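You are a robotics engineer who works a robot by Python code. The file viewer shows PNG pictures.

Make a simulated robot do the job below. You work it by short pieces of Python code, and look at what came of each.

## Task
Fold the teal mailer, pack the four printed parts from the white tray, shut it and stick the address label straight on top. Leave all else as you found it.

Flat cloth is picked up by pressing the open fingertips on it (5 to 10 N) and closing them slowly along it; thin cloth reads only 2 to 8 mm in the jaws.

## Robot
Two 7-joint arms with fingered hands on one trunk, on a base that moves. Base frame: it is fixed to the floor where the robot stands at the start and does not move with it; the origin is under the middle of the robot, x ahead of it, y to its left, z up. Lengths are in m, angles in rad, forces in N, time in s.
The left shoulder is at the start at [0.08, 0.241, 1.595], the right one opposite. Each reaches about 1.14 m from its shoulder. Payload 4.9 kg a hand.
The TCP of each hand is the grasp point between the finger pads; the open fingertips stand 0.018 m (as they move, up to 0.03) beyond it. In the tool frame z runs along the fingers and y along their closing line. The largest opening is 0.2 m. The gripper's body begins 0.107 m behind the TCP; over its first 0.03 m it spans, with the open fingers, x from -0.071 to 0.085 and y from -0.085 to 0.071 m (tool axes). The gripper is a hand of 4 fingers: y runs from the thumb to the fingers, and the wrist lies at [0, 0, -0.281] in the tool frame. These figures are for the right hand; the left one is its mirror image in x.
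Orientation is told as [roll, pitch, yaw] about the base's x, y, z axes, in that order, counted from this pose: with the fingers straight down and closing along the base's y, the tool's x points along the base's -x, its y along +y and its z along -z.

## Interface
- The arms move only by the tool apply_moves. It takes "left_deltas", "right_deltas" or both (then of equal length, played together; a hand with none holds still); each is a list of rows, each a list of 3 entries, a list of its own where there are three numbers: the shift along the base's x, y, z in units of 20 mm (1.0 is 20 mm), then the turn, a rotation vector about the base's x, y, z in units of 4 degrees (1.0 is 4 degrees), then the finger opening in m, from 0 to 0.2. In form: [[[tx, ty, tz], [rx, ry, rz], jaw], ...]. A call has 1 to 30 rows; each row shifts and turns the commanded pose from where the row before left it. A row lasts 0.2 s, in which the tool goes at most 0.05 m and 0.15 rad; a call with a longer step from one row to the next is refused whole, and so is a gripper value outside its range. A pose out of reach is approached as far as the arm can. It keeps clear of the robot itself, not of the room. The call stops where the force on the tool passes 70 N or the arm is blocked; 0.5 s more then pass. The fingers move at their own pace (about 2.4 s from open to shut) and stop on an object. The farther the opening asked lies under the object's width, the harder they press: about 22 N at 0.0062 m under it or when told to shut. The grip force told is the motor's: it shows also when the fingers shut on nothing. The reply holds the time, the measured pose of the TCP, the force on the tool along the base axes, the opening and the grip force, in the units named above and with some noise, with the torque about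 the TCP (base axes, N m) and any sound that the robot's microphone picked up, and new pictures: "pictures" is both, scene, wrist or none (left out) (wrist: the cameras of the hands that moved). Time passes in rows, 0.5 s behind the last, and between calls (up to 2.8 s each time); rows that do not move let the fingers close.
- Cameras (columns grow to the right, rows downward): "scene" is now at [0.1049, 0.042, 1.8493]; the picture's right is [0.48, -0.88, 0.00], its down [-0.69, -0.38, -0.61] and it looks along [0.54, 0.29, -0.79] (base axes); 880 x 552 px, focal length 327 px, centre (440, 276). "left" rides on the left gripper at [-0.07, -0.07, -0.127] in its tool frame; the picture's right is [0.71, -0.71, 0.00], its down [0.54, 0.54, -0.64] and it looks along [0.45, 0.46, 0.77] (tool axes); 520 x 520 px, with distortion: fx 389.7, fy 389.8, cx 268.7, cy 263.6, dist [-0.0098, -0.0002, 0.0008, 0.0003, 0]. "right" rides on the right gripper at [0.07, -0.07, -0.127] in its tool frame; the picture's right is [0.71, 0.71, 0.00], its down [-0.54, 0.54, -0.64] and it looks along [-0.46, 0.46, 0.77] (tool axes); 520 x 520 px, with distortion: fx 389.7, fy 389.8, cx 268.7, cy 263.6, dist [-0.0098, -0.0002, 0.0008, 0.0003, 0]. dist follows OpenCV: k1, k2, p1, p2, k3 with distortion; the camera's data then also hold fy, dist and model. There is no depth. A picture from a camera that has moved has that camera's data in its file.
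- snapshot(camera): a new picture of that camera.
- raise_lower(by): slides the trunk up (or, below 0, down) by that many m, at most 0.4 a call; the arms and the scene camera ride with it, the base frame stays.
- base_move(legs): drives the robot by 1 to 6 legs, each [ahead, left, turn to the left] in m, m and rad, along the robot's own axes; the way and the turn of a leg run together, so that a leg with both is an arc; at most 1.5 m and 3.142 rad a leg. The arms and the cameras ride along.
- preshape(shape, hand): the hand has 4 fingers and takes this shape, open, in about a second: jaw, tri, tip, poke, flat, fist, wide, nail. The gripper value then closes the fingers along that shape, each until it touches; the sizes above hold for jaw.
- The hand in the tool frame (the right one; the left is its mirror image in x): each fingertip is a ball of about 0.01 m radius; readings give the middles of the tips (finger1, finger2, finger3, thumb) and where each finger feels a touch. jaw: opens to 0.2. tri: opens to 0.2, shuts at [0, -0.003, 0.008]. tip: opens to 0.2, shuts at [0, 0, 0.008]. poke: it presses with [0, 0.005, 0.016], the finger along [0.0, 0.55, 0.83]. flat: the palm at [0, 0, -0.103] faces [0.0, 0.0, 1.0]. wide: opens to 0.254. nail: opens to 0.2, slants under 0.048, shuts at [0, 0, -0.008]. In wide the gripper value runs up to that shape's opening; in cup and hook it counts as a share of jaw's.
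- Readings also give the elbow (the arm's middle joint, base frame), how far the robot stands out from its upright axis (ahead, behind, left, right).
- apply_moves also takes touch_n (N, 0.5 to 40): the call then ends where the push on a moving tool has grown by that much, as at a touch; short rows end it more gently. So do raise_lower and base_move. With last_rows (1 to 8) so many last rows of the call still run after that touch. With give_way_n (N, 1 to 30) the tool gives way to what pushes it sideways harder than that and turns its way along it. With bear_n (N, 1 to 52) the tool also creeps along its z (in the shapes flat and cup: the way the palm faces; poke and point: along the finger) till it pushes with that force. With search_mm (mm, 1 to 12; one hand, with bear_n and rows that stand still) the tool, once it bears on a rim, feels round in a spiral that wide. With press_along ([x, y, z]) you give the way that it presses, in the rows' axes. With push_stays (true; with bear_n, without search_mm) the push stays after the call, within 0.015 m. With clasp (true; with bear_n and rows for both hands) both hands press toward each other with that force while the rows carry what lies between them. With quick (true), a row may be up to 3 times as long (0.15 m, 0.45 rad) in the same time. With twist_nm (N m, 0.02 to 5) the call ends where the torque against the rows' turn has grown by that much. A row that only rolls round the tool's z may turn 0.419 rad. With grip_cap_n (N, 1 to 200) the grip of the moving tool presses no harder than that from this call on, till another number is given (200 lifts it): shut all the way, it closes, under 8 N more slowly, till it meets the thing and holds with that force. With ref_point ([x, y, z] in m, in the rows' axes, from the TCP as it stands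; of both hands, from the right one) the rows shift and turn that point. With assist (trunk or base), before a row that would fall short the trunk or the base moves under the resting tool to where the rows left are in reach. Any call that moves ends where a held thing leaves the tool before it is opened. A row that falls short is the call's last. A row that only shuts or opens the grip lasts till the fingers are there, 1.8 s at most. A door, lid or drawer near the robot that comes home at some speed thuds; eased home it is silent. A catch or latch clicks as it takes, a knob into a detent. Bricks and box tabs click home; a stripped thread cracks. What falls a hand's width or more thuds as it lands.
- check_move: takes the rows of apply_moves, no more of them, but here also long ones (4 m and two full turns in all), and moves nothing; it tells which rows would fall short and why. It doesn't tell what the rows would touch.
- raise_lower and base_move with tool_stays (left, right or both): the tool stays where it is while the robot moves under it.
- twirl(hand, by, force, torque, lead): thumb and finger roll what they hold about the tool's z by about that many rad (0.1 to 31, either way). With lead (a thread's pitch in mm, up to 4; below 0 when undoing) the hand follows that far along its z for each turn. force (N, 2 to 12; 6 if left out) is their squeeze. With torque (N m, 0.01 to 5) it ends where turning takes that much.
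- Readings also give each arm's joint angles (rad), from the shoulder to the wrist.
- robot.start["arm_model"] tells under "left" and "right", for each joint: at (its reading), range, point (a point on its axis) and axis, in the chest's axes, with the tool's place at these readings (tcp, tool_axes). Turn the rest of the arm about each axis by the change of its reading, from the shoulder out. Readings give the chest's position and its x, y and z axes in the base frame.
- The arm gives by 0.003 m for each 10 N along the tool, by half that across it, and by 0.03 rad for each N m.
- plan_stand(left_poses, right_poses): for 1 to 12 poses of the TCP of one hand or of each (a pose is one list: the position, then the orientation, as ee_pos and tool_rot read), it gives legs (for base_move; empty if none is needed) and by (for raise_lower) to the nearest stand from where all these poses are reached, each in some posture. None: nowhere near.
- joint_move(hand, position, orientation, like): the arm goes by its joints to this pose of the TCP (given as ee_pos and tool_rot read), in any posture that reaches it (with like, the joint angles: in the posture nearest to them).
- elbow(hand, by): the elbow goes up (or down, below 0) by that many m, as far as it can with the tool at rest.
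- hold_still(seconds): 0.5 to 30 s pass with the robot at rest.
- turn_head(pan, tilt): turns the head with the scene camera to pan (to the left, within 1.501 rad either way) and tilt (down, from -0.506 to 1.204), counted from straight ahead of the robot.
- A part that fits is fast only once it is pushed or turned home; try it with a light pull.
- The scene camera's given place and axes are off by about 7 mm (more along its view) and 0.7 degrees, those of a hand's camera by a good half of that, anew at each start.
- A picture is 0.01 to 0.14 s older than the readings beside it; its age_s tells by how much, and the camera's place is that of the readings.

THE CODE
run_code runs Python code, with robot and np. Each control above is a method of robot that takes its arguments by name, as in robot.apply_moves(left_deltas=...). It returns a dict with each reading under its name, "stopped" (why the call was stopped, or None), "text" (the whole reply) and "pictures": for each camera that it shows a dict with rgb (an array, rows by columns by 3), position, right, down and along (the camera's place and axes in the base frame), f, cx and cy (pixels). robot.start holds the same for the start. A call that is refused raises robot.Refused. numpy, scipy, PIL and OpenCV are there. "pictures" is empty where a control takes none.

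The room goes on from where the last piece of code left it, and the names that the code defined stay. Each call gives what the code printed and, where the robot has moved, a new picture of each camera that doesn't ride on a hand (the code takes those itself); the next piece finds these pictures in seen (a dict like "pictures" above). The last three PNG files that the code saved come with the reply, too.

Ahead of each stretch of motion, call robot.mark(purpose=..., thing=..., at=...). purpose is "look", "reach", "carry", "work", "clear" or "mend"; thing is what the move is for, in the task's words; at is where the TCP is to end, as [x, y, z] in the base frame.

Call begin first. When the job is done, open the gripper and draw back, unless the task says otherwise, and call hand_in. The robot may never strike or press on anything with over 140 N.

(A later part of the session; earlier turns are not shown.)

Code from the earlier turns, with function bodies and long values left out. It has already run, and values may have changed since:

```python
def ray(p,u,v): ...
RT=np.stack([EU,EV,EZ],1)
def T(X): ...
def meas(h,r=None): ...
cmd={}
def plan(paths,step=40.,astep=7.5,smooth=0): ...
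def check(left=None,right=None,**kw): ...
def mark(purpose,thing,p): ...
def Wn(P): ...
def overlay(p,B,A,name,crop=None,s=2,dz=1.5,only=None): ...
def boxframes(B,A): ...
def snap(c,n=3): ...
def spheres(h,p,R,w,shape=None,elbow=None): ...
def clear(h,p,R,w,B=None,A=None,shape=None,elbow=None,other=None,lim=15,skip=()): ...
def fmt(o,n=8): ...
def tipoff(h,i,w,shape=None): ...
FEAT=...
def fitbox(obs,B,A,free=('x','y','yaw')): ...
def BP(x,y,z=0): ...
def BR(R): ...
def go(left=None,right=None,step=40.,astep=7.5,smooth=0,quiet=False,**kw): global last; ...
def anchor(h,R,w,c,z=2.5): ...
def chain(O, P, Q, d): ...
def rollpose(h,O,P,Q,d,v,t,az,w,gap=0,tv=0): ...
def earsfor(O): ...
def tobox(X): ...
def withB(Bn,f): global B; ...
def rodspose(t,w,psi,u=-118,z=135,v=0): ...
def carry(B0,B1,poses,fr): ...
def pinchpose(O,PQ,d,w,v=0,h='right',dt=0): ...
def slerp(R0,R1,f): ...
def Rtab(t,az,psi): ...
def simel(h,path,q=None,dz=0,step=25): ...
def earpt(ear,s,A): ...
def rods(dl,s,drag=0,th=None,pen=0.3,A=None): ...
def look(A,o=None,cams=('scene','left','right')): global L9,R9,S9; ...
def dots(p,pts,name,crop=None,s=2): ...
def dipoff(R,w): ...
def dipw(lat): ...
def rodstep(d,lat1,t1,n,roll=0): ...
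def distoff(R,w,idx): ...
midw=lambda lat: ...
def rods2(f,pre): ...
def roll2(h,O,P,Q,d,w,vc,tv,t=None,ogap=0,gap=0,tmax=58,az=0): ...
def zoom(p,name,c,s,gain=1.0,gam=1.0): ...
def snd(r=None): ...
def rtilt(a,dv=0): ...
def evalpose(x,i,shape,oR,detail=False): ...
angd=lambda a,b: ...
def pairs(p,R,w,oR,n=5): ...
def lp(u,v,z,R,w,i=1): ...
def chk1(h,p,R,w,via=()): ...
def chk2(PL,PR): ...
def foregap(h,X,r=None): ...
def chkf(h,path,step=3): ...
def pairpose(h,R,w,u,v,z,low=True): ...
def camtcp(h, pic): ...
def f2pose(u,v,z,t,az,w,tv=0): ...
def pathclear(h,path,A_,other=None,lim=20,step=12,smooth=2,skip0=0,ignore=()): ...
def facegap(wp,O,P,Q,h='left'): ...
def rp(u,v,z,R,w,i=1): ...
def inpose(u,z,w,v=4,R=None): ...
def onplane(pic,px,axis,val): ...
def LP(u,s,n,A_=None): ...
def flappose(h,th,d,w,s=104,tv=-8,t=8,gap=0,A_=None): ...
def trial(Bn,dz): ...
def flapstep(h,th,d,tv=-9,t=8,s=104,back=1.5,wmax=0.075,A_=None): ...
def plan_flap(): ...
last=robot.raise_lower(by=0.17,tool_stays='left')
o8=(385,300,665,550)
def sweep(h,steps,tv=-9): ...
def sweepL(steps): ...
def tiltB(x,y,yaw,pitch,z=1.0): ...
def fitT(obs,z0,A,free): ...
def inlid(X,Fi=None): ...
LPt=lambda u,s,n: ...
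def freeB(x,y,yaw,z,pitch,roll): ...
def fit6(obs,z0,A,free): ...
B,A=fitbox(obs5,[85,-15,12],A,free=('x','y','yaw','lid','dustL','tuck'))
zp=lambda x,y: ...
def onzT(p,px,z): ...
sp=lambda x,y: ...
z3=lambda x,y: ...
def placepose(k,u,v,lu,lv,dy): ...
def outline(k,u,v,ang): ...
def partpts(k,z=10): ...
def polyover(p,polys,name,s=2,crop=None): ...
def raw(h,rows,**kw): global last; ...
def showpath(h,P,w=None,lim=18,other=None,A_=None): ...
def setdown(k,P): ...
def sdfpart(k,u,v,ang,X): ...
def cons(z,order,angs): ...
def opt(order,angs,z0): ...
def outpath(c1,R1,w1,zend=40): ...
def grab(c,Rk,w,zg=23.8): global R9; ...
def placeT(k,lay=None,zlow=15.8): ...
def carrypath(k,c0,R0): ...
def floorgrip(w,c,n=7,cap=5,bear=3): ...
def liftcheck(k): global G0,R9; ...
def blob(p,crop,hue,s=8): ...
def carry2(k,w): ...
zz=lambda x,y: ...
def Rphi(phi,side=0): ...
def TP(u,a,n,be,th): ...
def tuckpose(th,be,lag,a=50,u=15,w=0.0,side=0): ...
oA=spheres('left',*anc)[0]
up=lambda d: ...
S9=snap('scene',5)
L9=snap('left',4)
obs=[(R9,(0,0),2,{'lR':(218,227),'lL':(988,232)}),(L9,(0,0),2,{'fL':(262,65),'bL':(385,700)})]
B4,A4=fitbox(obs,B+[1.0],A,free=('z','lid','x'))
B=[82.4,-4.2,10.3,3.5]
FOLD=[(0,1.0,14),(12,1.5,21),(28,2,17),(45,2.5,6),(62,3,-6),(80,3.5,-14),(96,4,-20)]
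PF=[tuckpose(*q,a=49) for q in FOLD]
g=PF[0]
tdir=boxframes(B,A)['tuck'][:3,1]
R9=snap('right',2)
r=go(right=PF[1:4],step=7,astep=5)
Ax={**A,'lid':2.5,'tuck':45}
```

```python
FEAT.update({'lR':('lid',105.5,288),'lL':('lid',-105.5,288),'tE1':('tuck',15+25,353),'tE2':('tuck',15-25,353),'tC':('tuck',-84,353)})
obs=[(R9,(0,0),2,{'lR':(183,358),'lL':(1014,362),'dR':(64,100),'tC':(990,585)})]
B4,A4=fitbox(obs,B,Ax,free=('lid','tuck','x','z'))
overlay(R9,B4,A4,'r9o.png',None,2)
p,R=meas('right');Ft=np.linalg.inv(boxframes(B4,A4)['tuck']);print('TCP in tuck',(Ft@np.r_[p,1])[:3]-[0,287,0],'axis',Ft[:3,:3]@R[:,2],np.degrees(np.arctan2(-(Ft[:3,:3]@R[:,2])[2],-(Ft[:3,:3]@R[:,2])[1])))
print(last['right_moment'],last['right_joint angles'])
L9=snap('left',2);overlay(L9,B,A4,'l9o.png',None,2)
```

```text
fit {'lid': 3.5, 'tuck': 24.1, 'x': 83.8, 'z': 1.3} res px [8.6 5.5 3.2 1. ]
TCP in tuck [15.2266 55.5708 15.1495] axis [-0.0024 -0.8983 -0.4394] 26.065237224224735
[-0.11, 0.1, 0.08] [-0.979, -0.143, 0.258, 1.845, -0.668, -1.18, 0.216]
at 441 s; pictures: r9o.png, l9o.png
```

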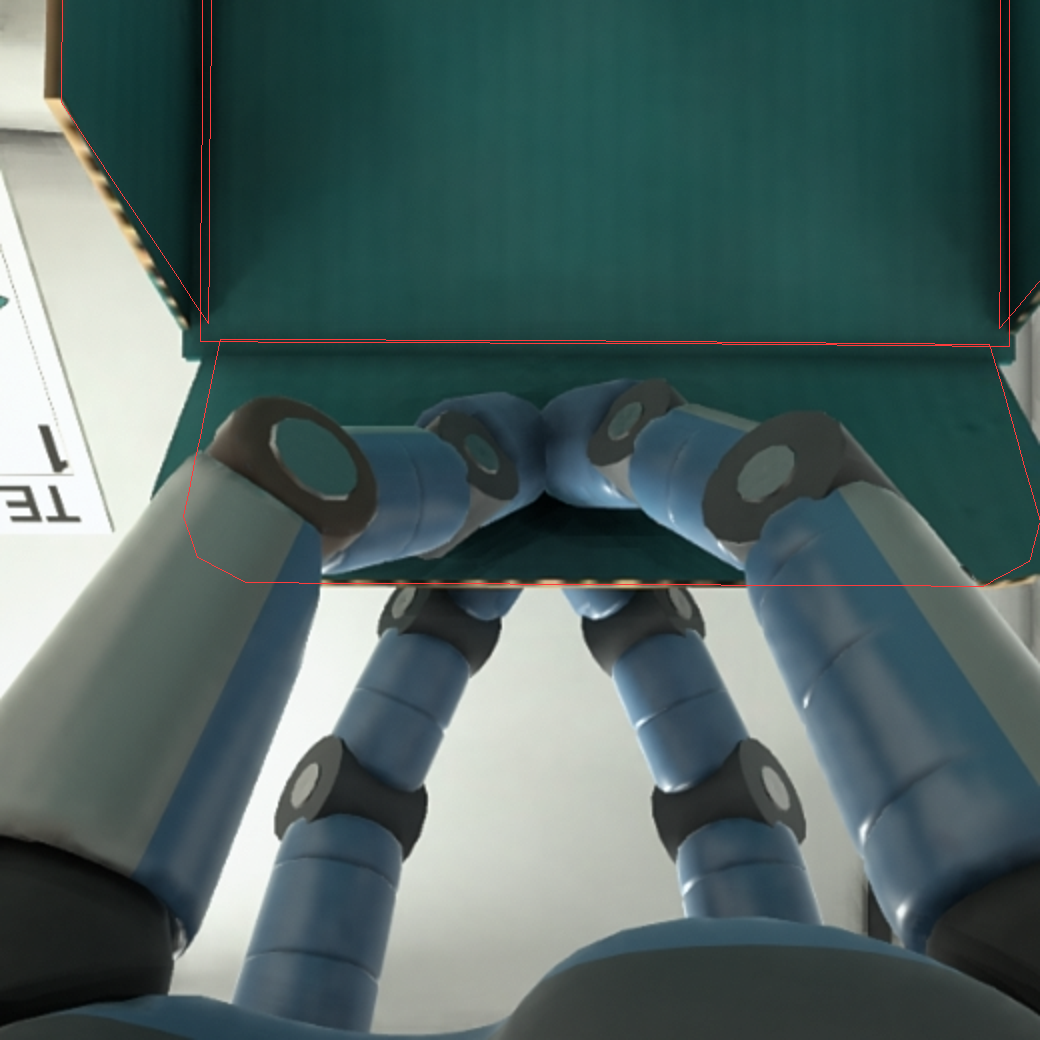

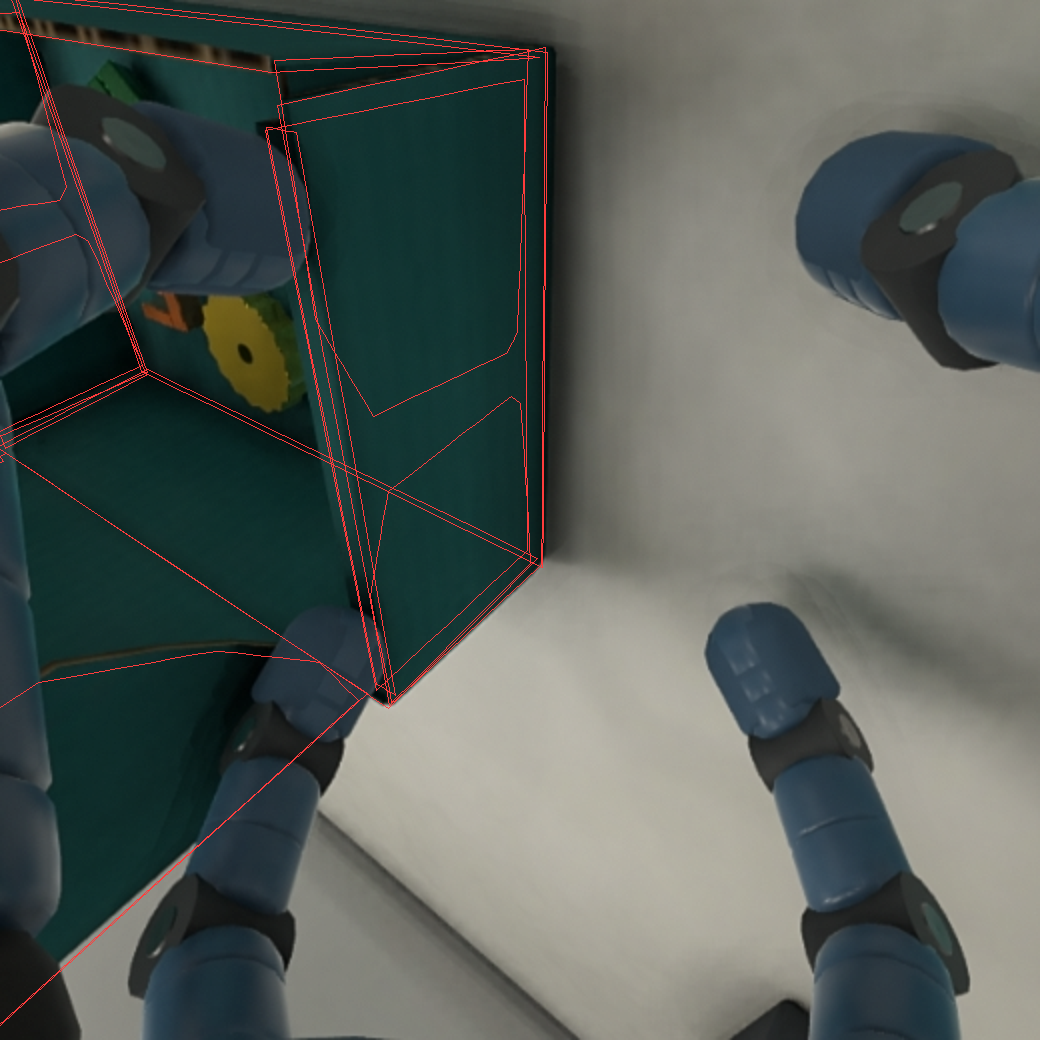

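```python
def crease(pic,pxR,pxL,half=105.5):
    oR_,dR_=ray(pic,*pxR);_,dL_=ray(pic,*pxL);o=tobox(T(oR_)*1000);Mb=BR(np.eye(3)).T
    dR_=Mb@(dR_@RT);dL_=Mb@(dL_@RT)
    s=np.linalg.lstsq(np.c_[dR_,-dL_],[2*half,0,0],rcond=None)[0]
    return o+dR_*s[0],o+dL_*s[1]
def angles(C,P):
    H=tobox(LP(0,0,0));be=np.degrees(np.arctan2(-(C[1]-H[1]),C[2]-H[2]));th=np.degrees(np.arctan2(-(P[1]-C[1]),P[2]-C[2]))
    return dict(H=H.round(1),lidlen=round(float(np.hypot(*(C-H)[1:])),1),lid=round(be+4,1),tuck=round(th-be,1),a=round(float(np.hypot(*(P-C)[1:])),1))
def pinchpt():
    p,R=meas('right');return tobox(p+R@(np.array(last['right_fingertips']).mean(0)*1000))
for half in (104,105.5,107):
    a_,b_=crease(R9,(183/2,358/2),(1014/2,362/2),half);print(half,a_.round(1),b_.round(1),angles((a_+b_)/2,pinchpt()))
print(pinchpt())
```

```text
104 [107.4  73.3 219.5] [-100.6   73.3  219.3] {'H': array([ 0. , 79. , 74.8]), 'lidlen': 144.6, 'lid': np.float64(6.2), 'tuck': np.float64(31.2), 'a': 42.5}
105.5 [108.7  76.1 218.8] [-102.3   76.1  218.6] {'H': array([ 0. , 79. , 74.8]), 'lidlen': 143.9, 'lid': np.float64(5.1), 'tuck': np.float64(34.9), 'a': 44.7}
107 [110.   78.9 218.2] [-104.    78.9  218. ] {'H': array([ 0. , 79. , 74.8]), 'lidlen': 143.3, 'lid': np.float64(4.0), 'tuck': np.float64(38.3), 'a': 46.8}
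[ 17.1257  49.8738 254.8632]
at 441 s; pictures: none, as the robot has not moved
```

```python
Bk=list(B);B=[B[0],B[1],B[2],5.0]
t0=tuckpose(39,4,10.5,a=47.5,u=17);print(t0[0]-meas('right')[0],t0[0]-cmd['right'][0])
FOLD2=[(52,2,8),(67,0,4),(82,-2.5,0),(97,-5,-5)]
PF2=[tuckpose(*q,a=47.5,u=16.5) for q in FOLD2];B=Bk
for q,p in zip(FOLD2,PF2):
    print(q,tobox(p[0]).round(),'wrist',tobox(p[0]+p[1]@[0,0,-281]).round(),fmt(clear('right',p[0],p[1],0.011,B,{**A,'lid':q[1],'tuck':q[0]},None,None,oA,lim=40,skip=('tuck',)),8))
check(right=PF2)
r=go(right=PF2,step=7,astep=5);snd(r)
Ax={**A,'lid':-5,'tuck':97};look(Ax,cams=('scene','right'))
```

```text
[ 0.4655 -0.0937 -0.353 ] [1.9487 0.4626 2.9491]
(52, 2, 8) [ 17.  42. 251.] wrist [  16. -197.  400.] f4t-lid:34 f1t-lid:34 f3t-lid:37 f2t-lid:37
(67, 0, 4) [ 17.  40. 241.] wrist [  17. -218.  351.] f4t-lid:34 f1t-lid:34 f3t-lid:36 f2t-lid:36
(82, -2.5, 0) [ 16.  43. 230.] wrist [  16. -229.  300.] f4t-lid:35 f1t-lid:35 f3t-lid:35 f2t-lid:35
(97, -5, -5) [ 16.  47. 218.] wrist [  16. -232.  252.] f1t-lid:33 f4t-lid:33 f3t-lid:34 f2t-lid:34
7 rows: every row is in reach
right fingertips at the last pose, as now bent (base frame): [[0.763, 0.366, 1.058], [0.765, 0.368, 1.076], [0.771, 0.353, 1.076], [0.769, 0.353, 1.059]]
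t=443.1 
 L p[-73.9 -40.1  64.9] z[ 0.58  0.11 -0.81] F[-1.4  0.8 14.2] w0.1196 g0.2 el[  13. -360.  463.] touch [[-16.0, -86.0, 77.0], [-36.0, 22.0, 77.0], None, None]
 R p[ 89.5  45.6 220.3] z[-0.18  0.98 -0.11] F[2.5 0.  4.9] w0.0072 g16.0 el[ 492. -366.  426.] touch [[83.0, 52.0, 216.0], [81.0, 51.0, 222.0], [96.0, 53.0, 222.0], [94.0, 53.0, 217.0]]
SOUND: []
at 443 s; pictures: scene, s9o.png, r9o.png
```

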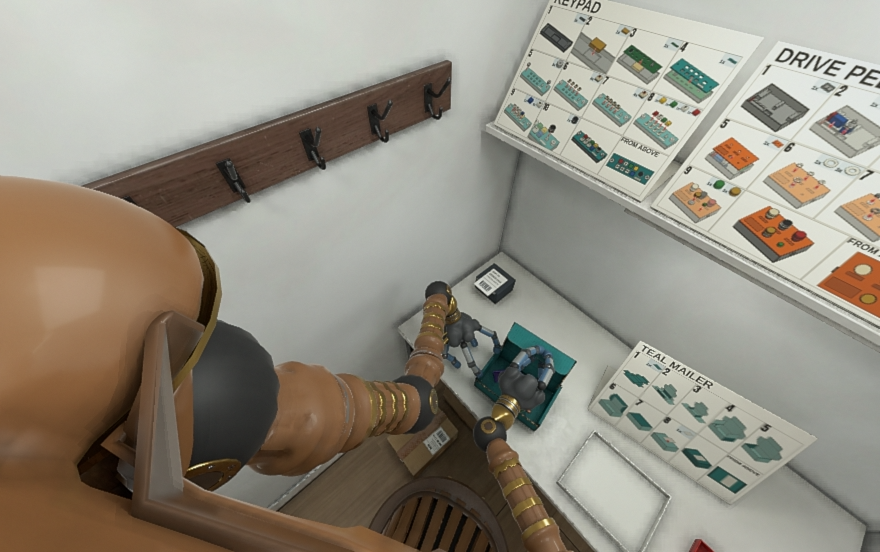

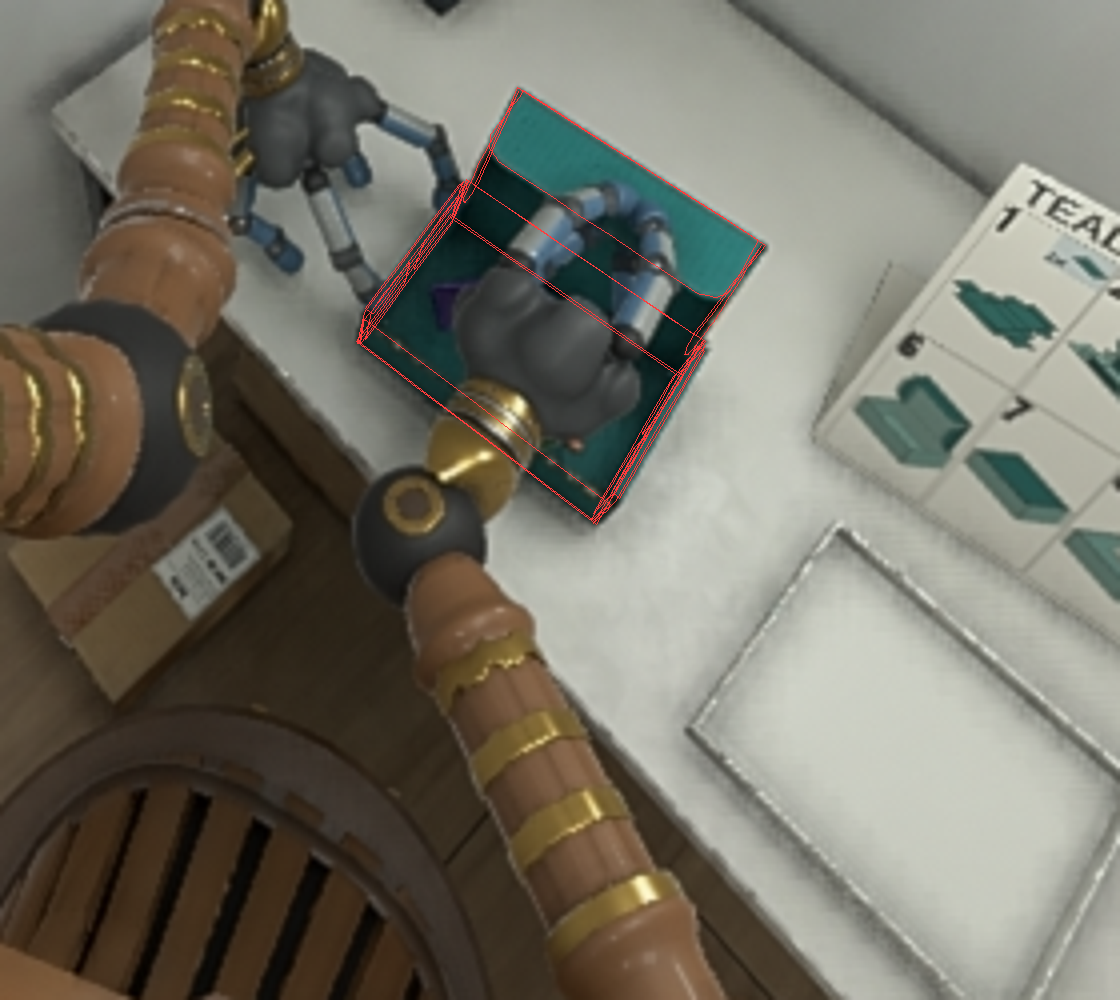

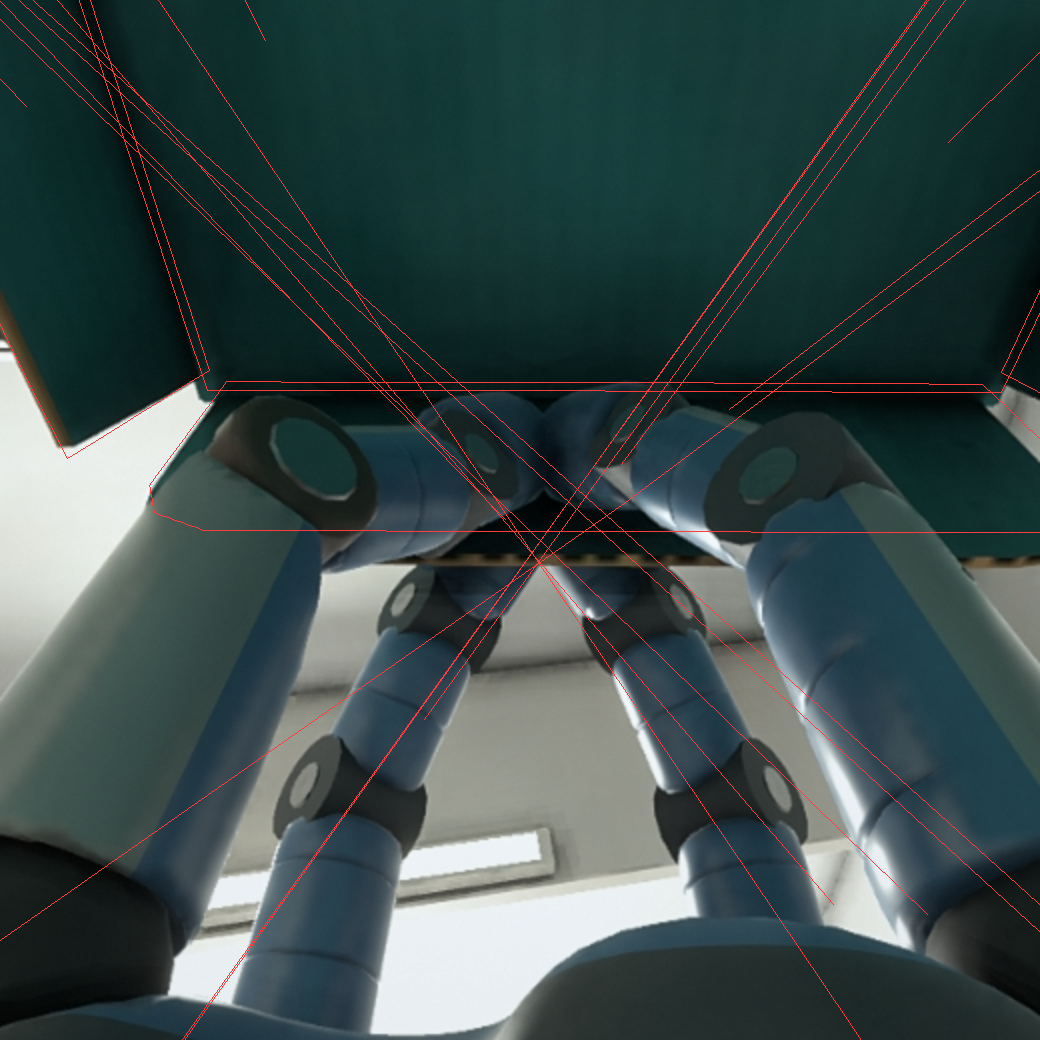

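```python
for half in (107,108.5):
    a_,b_=crease(R9,(203/2,403/2),(1000/2,403/2),half);print(half,a_.round(1),b_.round(1),angles((a_+b_)/2,pinchpt()))
print(pinchpt(),last['right_joint angles'])
Bk=list(B);B=[B[0],B[1],B[2],5.0]
PULL=[(88,3,-4),(78,13,-4),(68,24,-4),(58,35,-5)]
PP=[tuckpose(*q,a=47.5,u=16.5) for q in PULL];B=Bk
elL=T(last['left_elbow'])*1000;oA=spheres('left',*meas('left'),0.12,None,elL)[0]
for q,p in zip(PULL,PP):
    print(q,tobox(p[0]).round(),'wrist',(p[0]+p[1]@[0,0,-281]).round(),fmt(clear('right',p[0],p[1],0.075,B,{**A,'lid':q[1],'tuck':q[0]},None,None,oA,lim=50,skip=('tuck',)),8))
def nearpose(v,z,phi,w,u=12):
    R=Rphi(phi);o=(R@tipoff('right',0,w)+R@tipoff('right',3,w))/2;return (BP(u,v,z)-o,R,w)
Ar={**A,'lid':18,'tuck':50}
print('rest crease',tobox(TP(0,0,0,18,50)).round(),'edge',tobox(TP(0,66,0,18,50)).round(),'a50',tobox(TP(0,50,-12,18,50)).round())
TR=[nearpose(-62,196,68,0.08),nearpose(-58,244,42,0.08),nearpose(-32,272,22,0.08),nearpose(-2,268,14,0.08)]
cs=cmd['right'];cmd['right']=[PP[-1][0],PP[-1][1],0.08]
for s in plan({'right':TR},25,7,1)['right']: print(tobox(s[0]).round(),fmt(clear('right',*s,B,Ar,None,None,oA,lim=20),6))
cmd['right']=cs
check(right=PP+TR)
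```

```text
107 [107.4 102.7 219.9] [-106.6  103.   219.3] {'H': array([ 0. , 79. , 74.8]), 'lidlen': 146.7, 'lid': np.float64(-5.4), 'tuck': np.float64(99.0), 'a': 48.0}
108.5 [108.6 105.4 221.1] [-108.4  105.7  220.5] {'H': array([ 0. , 79. , 74.8]), 'lidlen': 148.4, 'lid': np.float64(-6.3), 'tuck': np.float64(101.4), 'a': 50.7}
[ 16.1756  54.8808 219.8481] [-1.052, -0.138, 0.194, 1.372, -1.621, -1.019, 1.114]
(88, 3, -4) [ 17.  28. 221.] wrist [ 144. -249.  255.] f4m-dustR:27 f4d-dustR:31 f4t-lid:37 f1t-lid:37 f4t-dustR:37 f4p-dustR:39 f3t-lid:43 f2t-lid:43
(78, 13, -4) [ 17.   3. 219.] wrist [ 148. -273.  253.] f4m-dustR:28 f4d-dustR:31 f4t-dustR:37 f4t-lid:41 f1t-lid:41 f2t-lid:43 f3t-lid:43 f4p-dustR:44
(68, 24, -4) [ 17. -23. 211.] wrist [ 153. -299.  241.] f4m-dustR:31 f4d-dustR:34 f4t-dustR:39 f3t-lid:43 f2t-lid:43 f4t-lid:44 f1t-lid:44 f4p-dustR:50
(58, 35, -5) [ 17. -48. 199.] wrist [ 157. -323.  228.] f4m-dustR:37 f4d-dustR:39 f3t-lid:42 f2t-lid:42 f4t-dustR:43 f1t-lid:46 f4t-lid:46
rest crease [  0.  45. 212.] edge [ -0. -15. 241.] a50 [ -0.   5. 245.]
[ 17. -48. 199.] f2t-tuck:10 f3t-tuck:10 f3d-tuck:17 f2d-tuck:17
[ 15. -51. 210.] f3t-tuck:9 f2t-tuck:9 f3d-tuck:18 f2d-tuck:18
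[ 14. -54. 221.] f3t-tuck:11 f2t-tuck:11
[ 12. -55. 232.] f3t-tuck:15 f2t-tuck:15
[ 12. -52. 242.] f3t-tuck:19 f2t-tuck:19
[ 12. -47. 253.] 
[ 12. -42. 263.] 
[ 12. -36. 273.] 
[ 12. -26. 280.] 
[ 12. -14. 287.] 
[ 12.  -1. 290.] 
[ 12.  14. 289.] f4t-tuck:17 f1t-tuck:17
[ 12.  30. 285.] f4t-tuck:17 f1t-tuck:17
16 rows: every row is in reach
right fingertips at the last pose, as now bent (base frame): [[0.735, 0.358, 1.124], [0.748, 0.365, 1.129], [0.756, 0.35, 1.129], [0.741, 0.344, 1.125]]
at 443 s; pictures: scene
```

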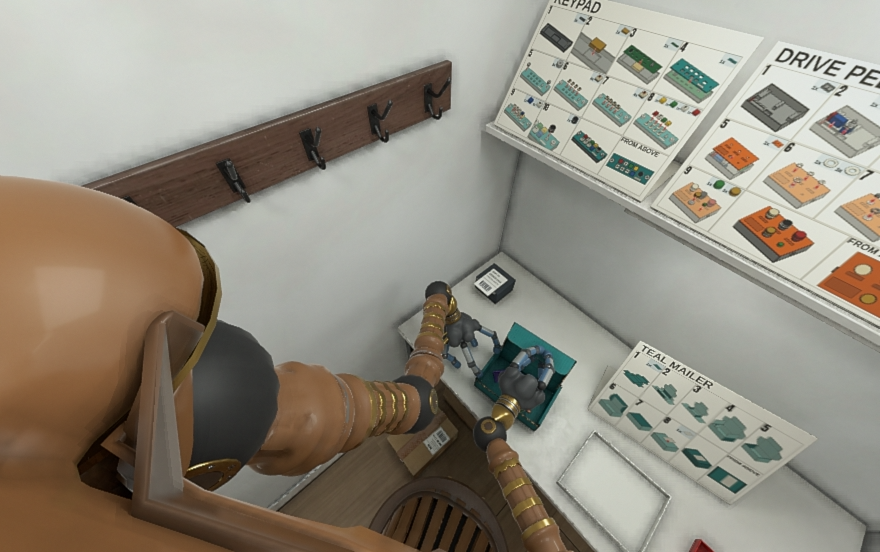

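```python
mark('work','lid of the teal mailer: bring it forward',PP[-1][0])
r=go(right=PP,step=13,astep=5,smooth=1);snd(r)
Sx=snap('scene',2);Lx=snap('left',2)
r=go(right=[(None,None,0.08),(None,)]);snd(r)
look(Ar,cams=('scene','right'));overlay(Lx,B,{**A,'lid':35,'tuck':58},'l9o.png',None,2)
```

```text
t=445.6 
 L p[-73.8 -40.8  65. ] z[ 0.58  0.11 -0.81] F[-0.4 -0.1 13.5] w0.1193 g0.0 el[  15. -359.  465.] touch [[-16.0, -85.0, 77.0], [-36.0, 21.0, 77.0], None, None]
 R p[107.3 -46.5 201.8] z[-0.18  0.98 -0.09] F[ 0.2 -1.2  4.2] w0.0068 g16.2 el[ 517. -372.  427.] touch [[100.0, -41.0, 199.0], [99.0, -38.0, 203.0], [113.0, -35.0, 204.0], [112.0, -39.0, 200.0]]
  ! right off cmd by [0.1 1.8 3.2] deg 0.6
SOUND: []
t=449.3 
 L p[-73.4 -41.5  65. ] z[ 0.58  0.1  -0.81] F[-0.3 -0.1 13.1] w0.1196 g0.0 el[  15. -359.  465.] touch [[-16.0, -85.0, 78.0], [-36.0, 20.0, 76.0], None, None]
 R p[107.4 -47.3 200.5] z[-0.18  0.98 -0.1 ] F[ 0.  -0.1  1.4] w0.0807 g0.1 el[ 520. -374.  426.] touch [None, [71.0, -39.0, 224.0], [140.0, -29.0, 226.0], None]
SOUND: []
at 449 s; pictures: scene, s9o.png, r9o.png, l9o.png
```

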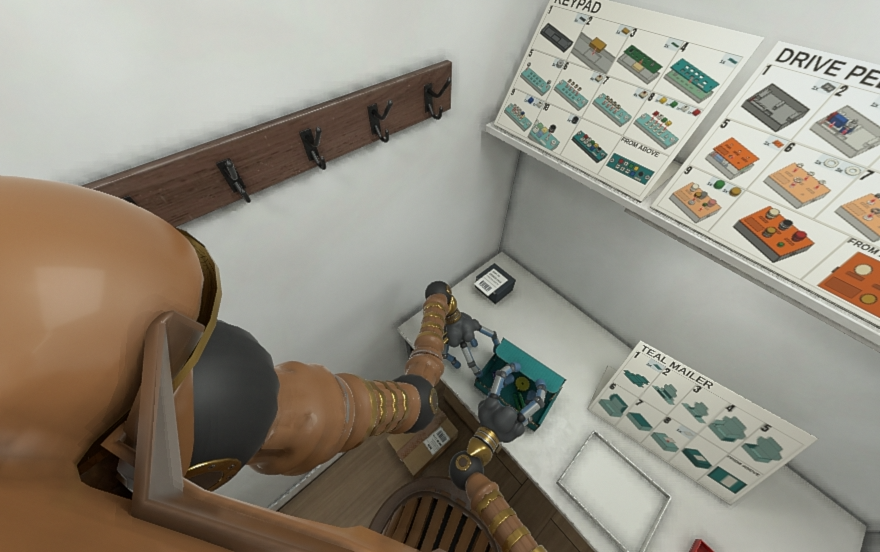

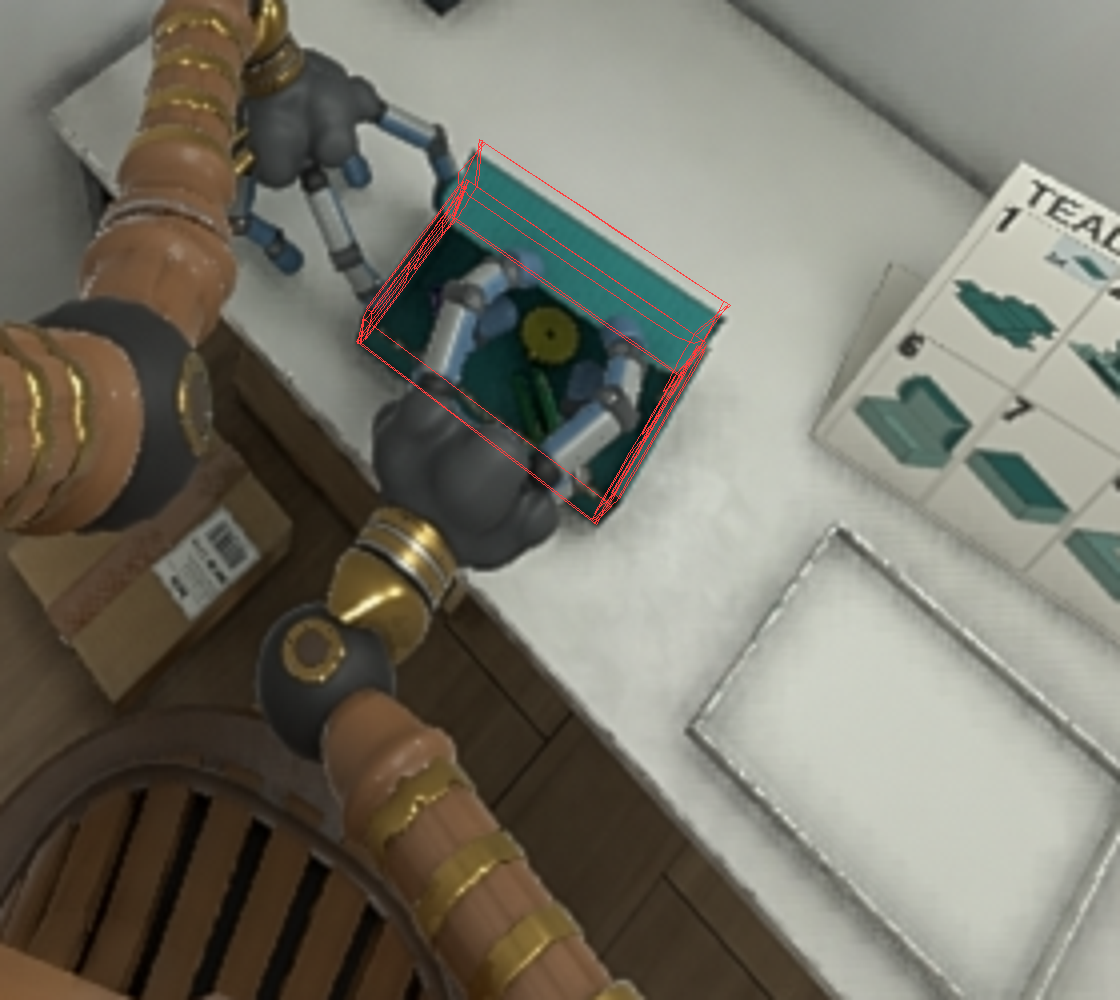

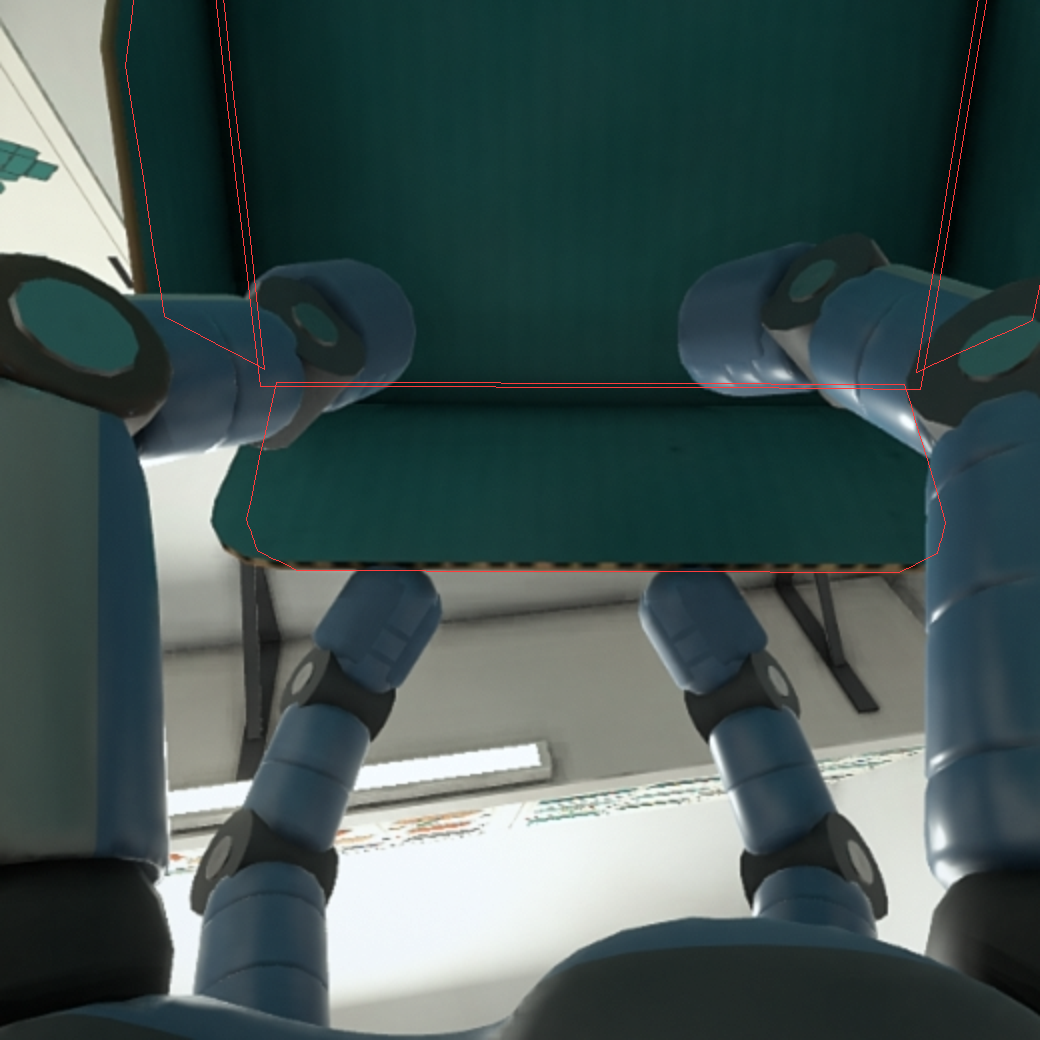

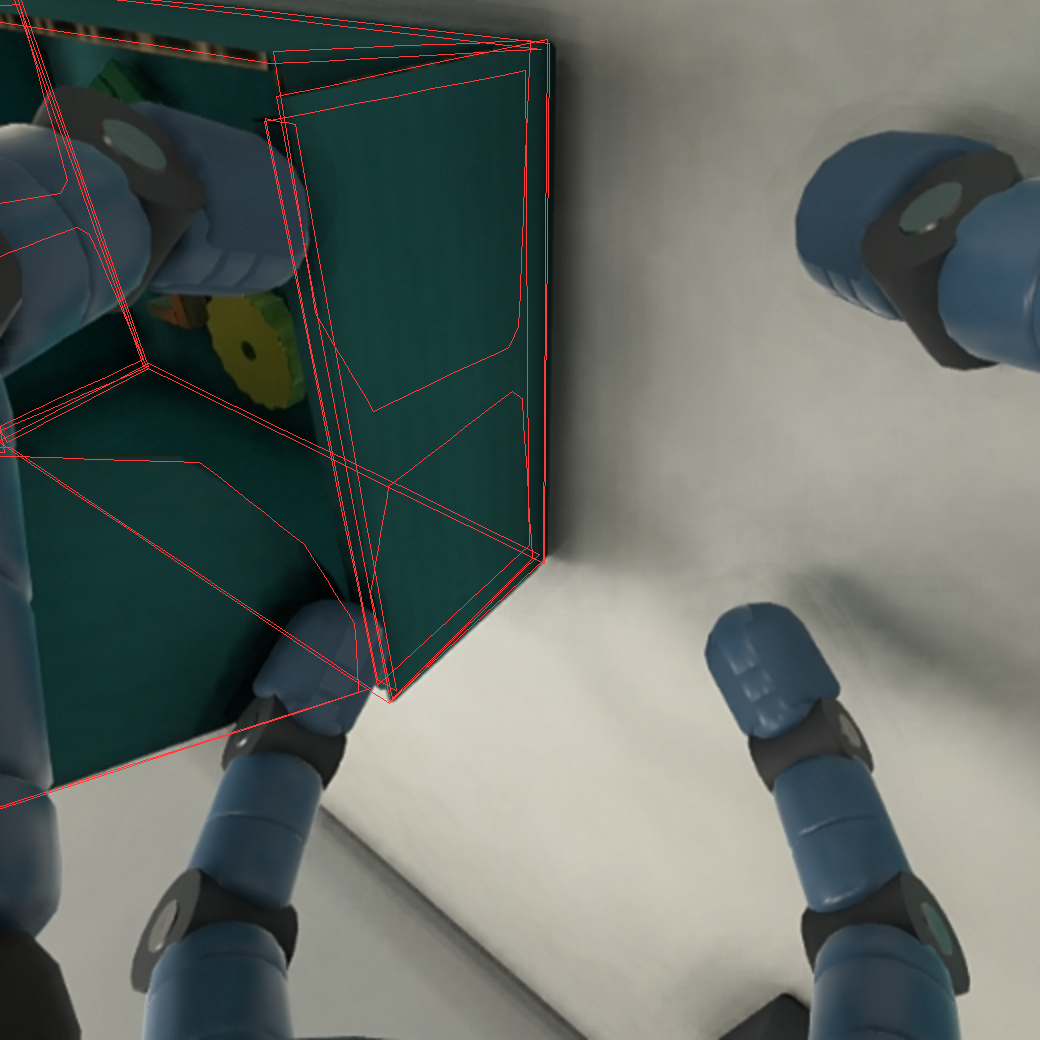

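```python
TR=[nearpose(-64,196,68,0.08),nearpose(-60,242,42,0.08),nearpose(-38,270,22,0.08),nearpose(-10,273,14,0.08)]
mark('reach','tuck of the teal mailer: its outer face',TR[-1][0])
r=go(right=TR,step=25,astep=7,smooth=1);snd(r)
look(Ar,cams=('scene','right','left'))
```

```text
t=452.4 
 L p[-73.9 -41.5  65.4] z[ 0.58  0.1  -0.81] F[-0.3  0.3 13.8] w0.1194 g0.0 el[  15. -359.  465.] touch [[-16.0, -86.0, 77.0], [-35.0, 21.0, 76.0], None, None]
 R p[ 90.8  21.1 291.4] z[-0.04  0.24 -0.97] F[ 0.3 -0.2 -0.2] w0.0803 g0.0 el[ 389. -320.  436.] 
SOUND: []
at 452 s; pictures: scene, s9o.png, l9o.png, r9o.png
```

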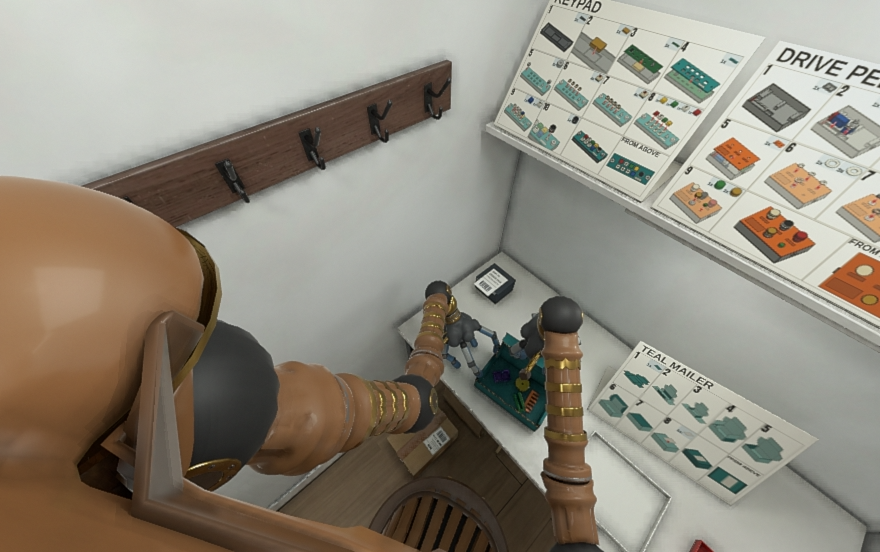

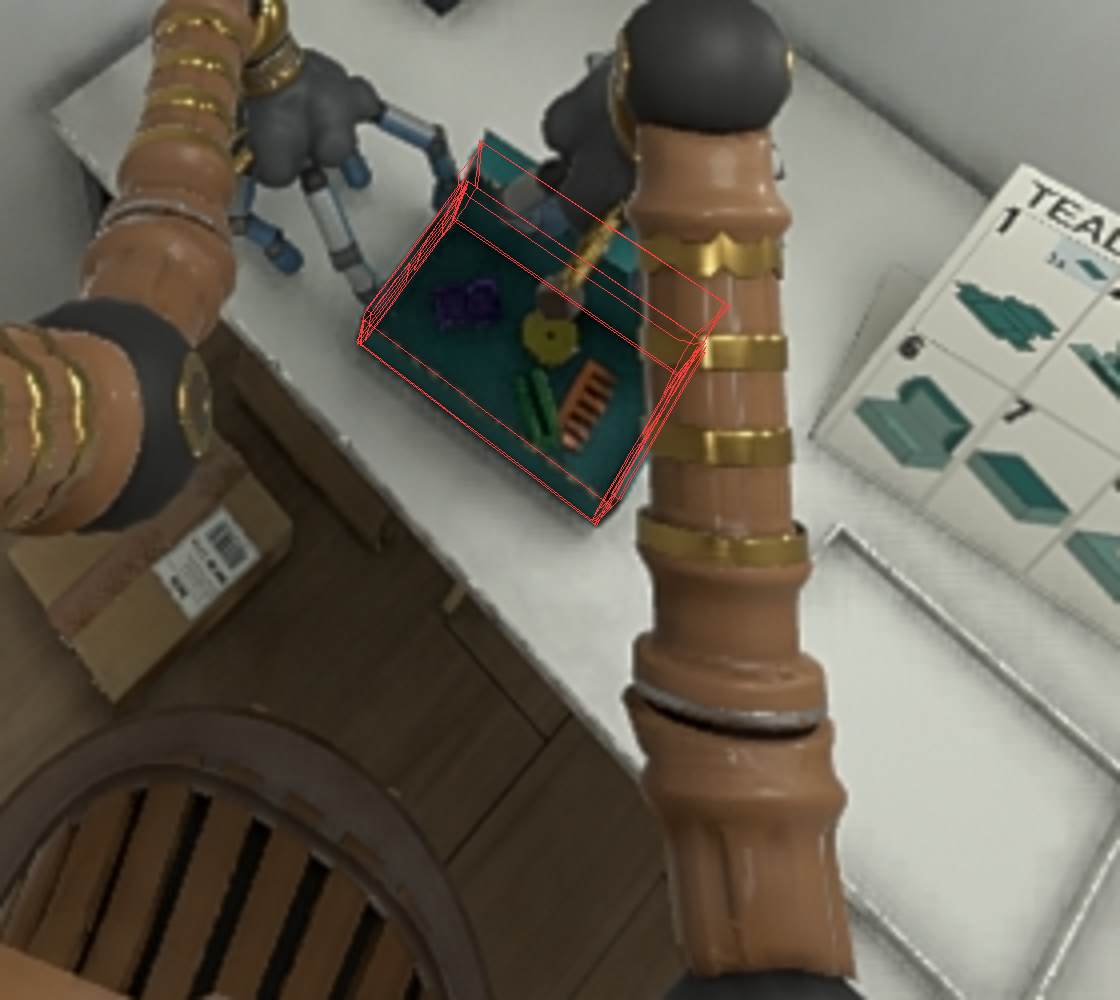

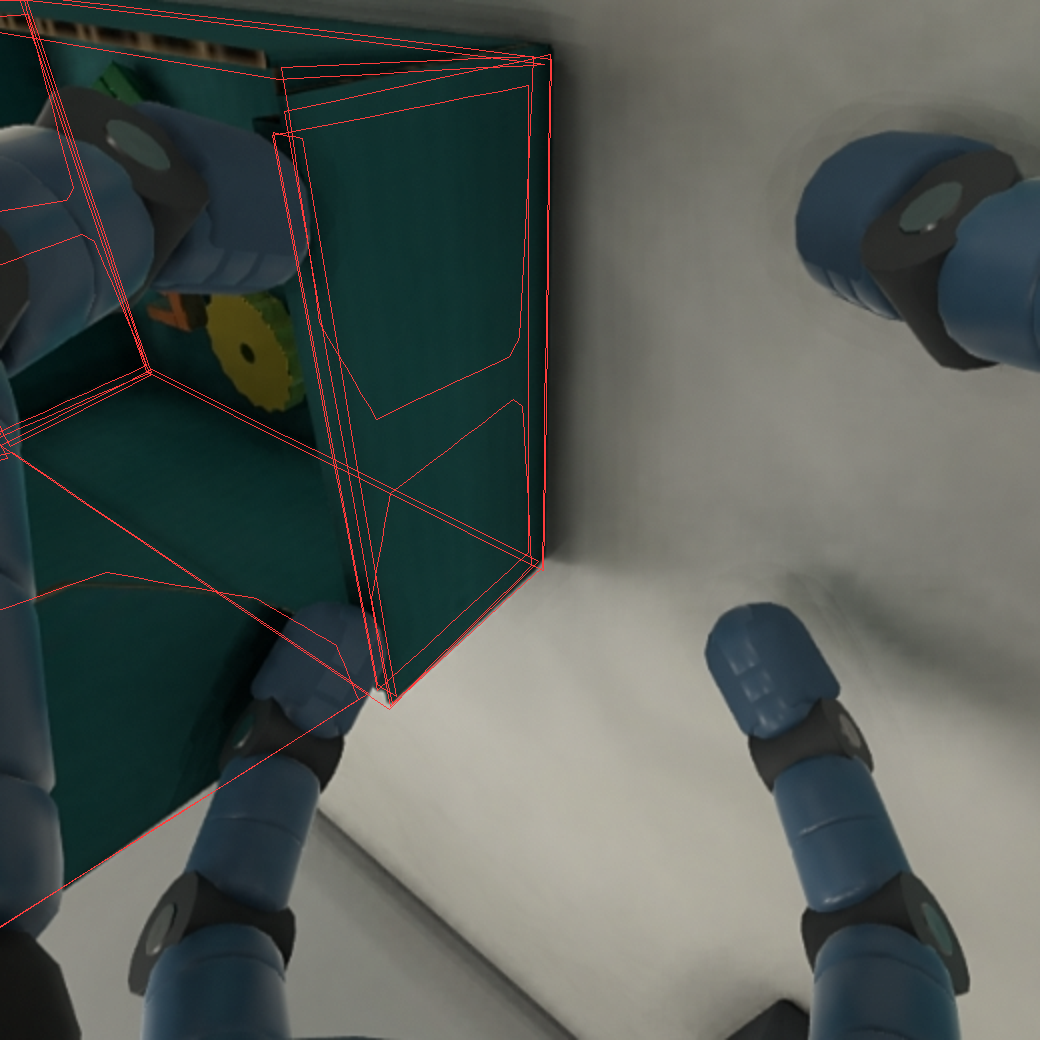

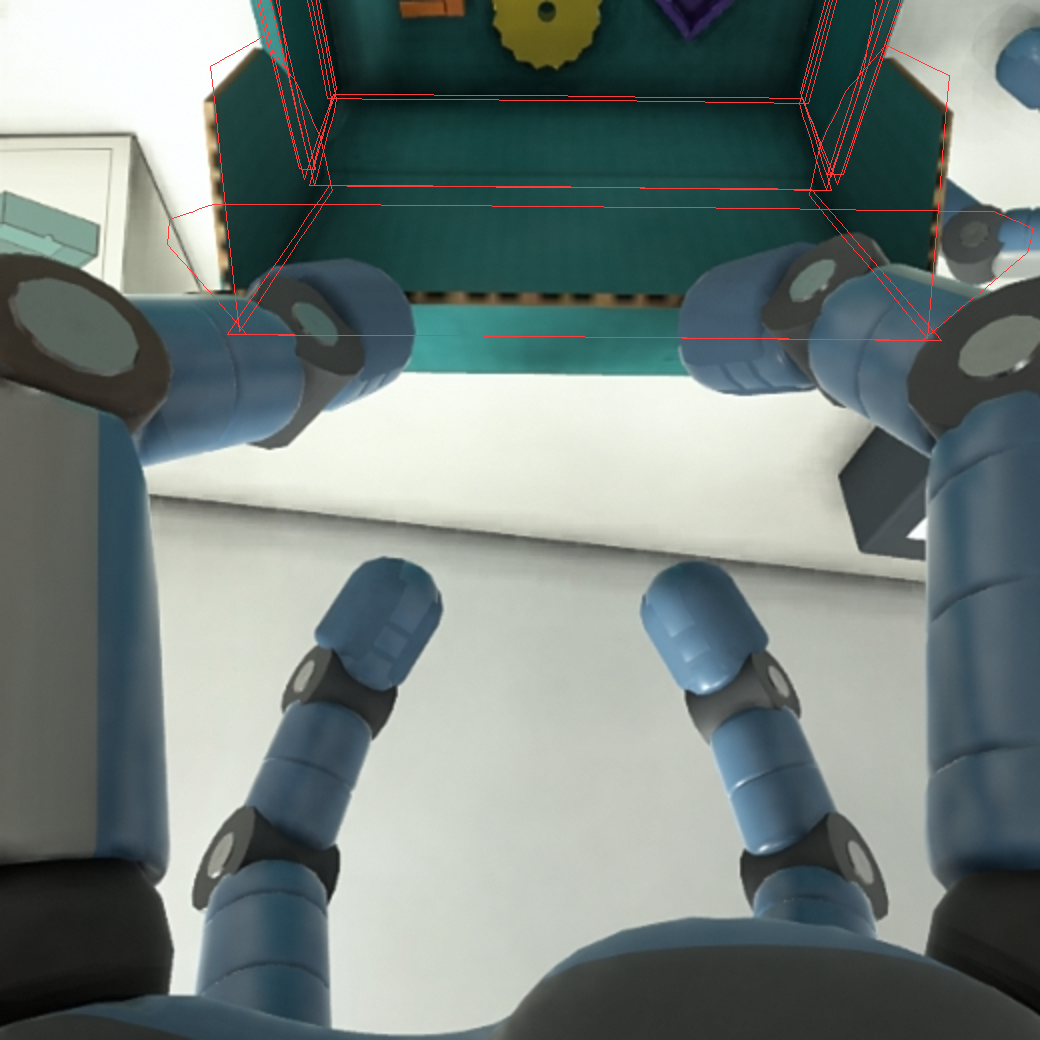

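```python
FEAT.update({'crs':('lid',12,288),'tEd':('tuck',12,353),'hin':('back',12,146)})
R9=snap('right',3);zoom(R9,'z1.png',(90,0,490,210),3,2.0,0.7)
obs=[(R9,(0,0),2,{'dR':(217,98),'dR2':(258,48),'dL':(945,115),'dL2':(885,60),'crs':(545,373),'tEd':(545,301),'hin':(545,178)}),(L9,(0,0),2,{'dL2':(110,586)})]
B=[B[0],B[1],B[2],4.0]
B4,A4=fitbox(obs,B,Ar,free=('back','lid','tuck','dustL','dustR'))
overlay(R9,B4,A4,'r9o.png',None,2);overlay(S9,B4,A4,'s9o.png',o8,4)
```

```text
fit {'back': 87.1, 'lid': 13.1, 'tuck': 43.7, 'dustL': 97.4, 'dustR': 92.2} res px [ 1.6  2.9  3.6  0.3  3.3  0.7  4.5 15.8]
at 452 s; pictures: z1.png, r9o.png, s9o.png
```

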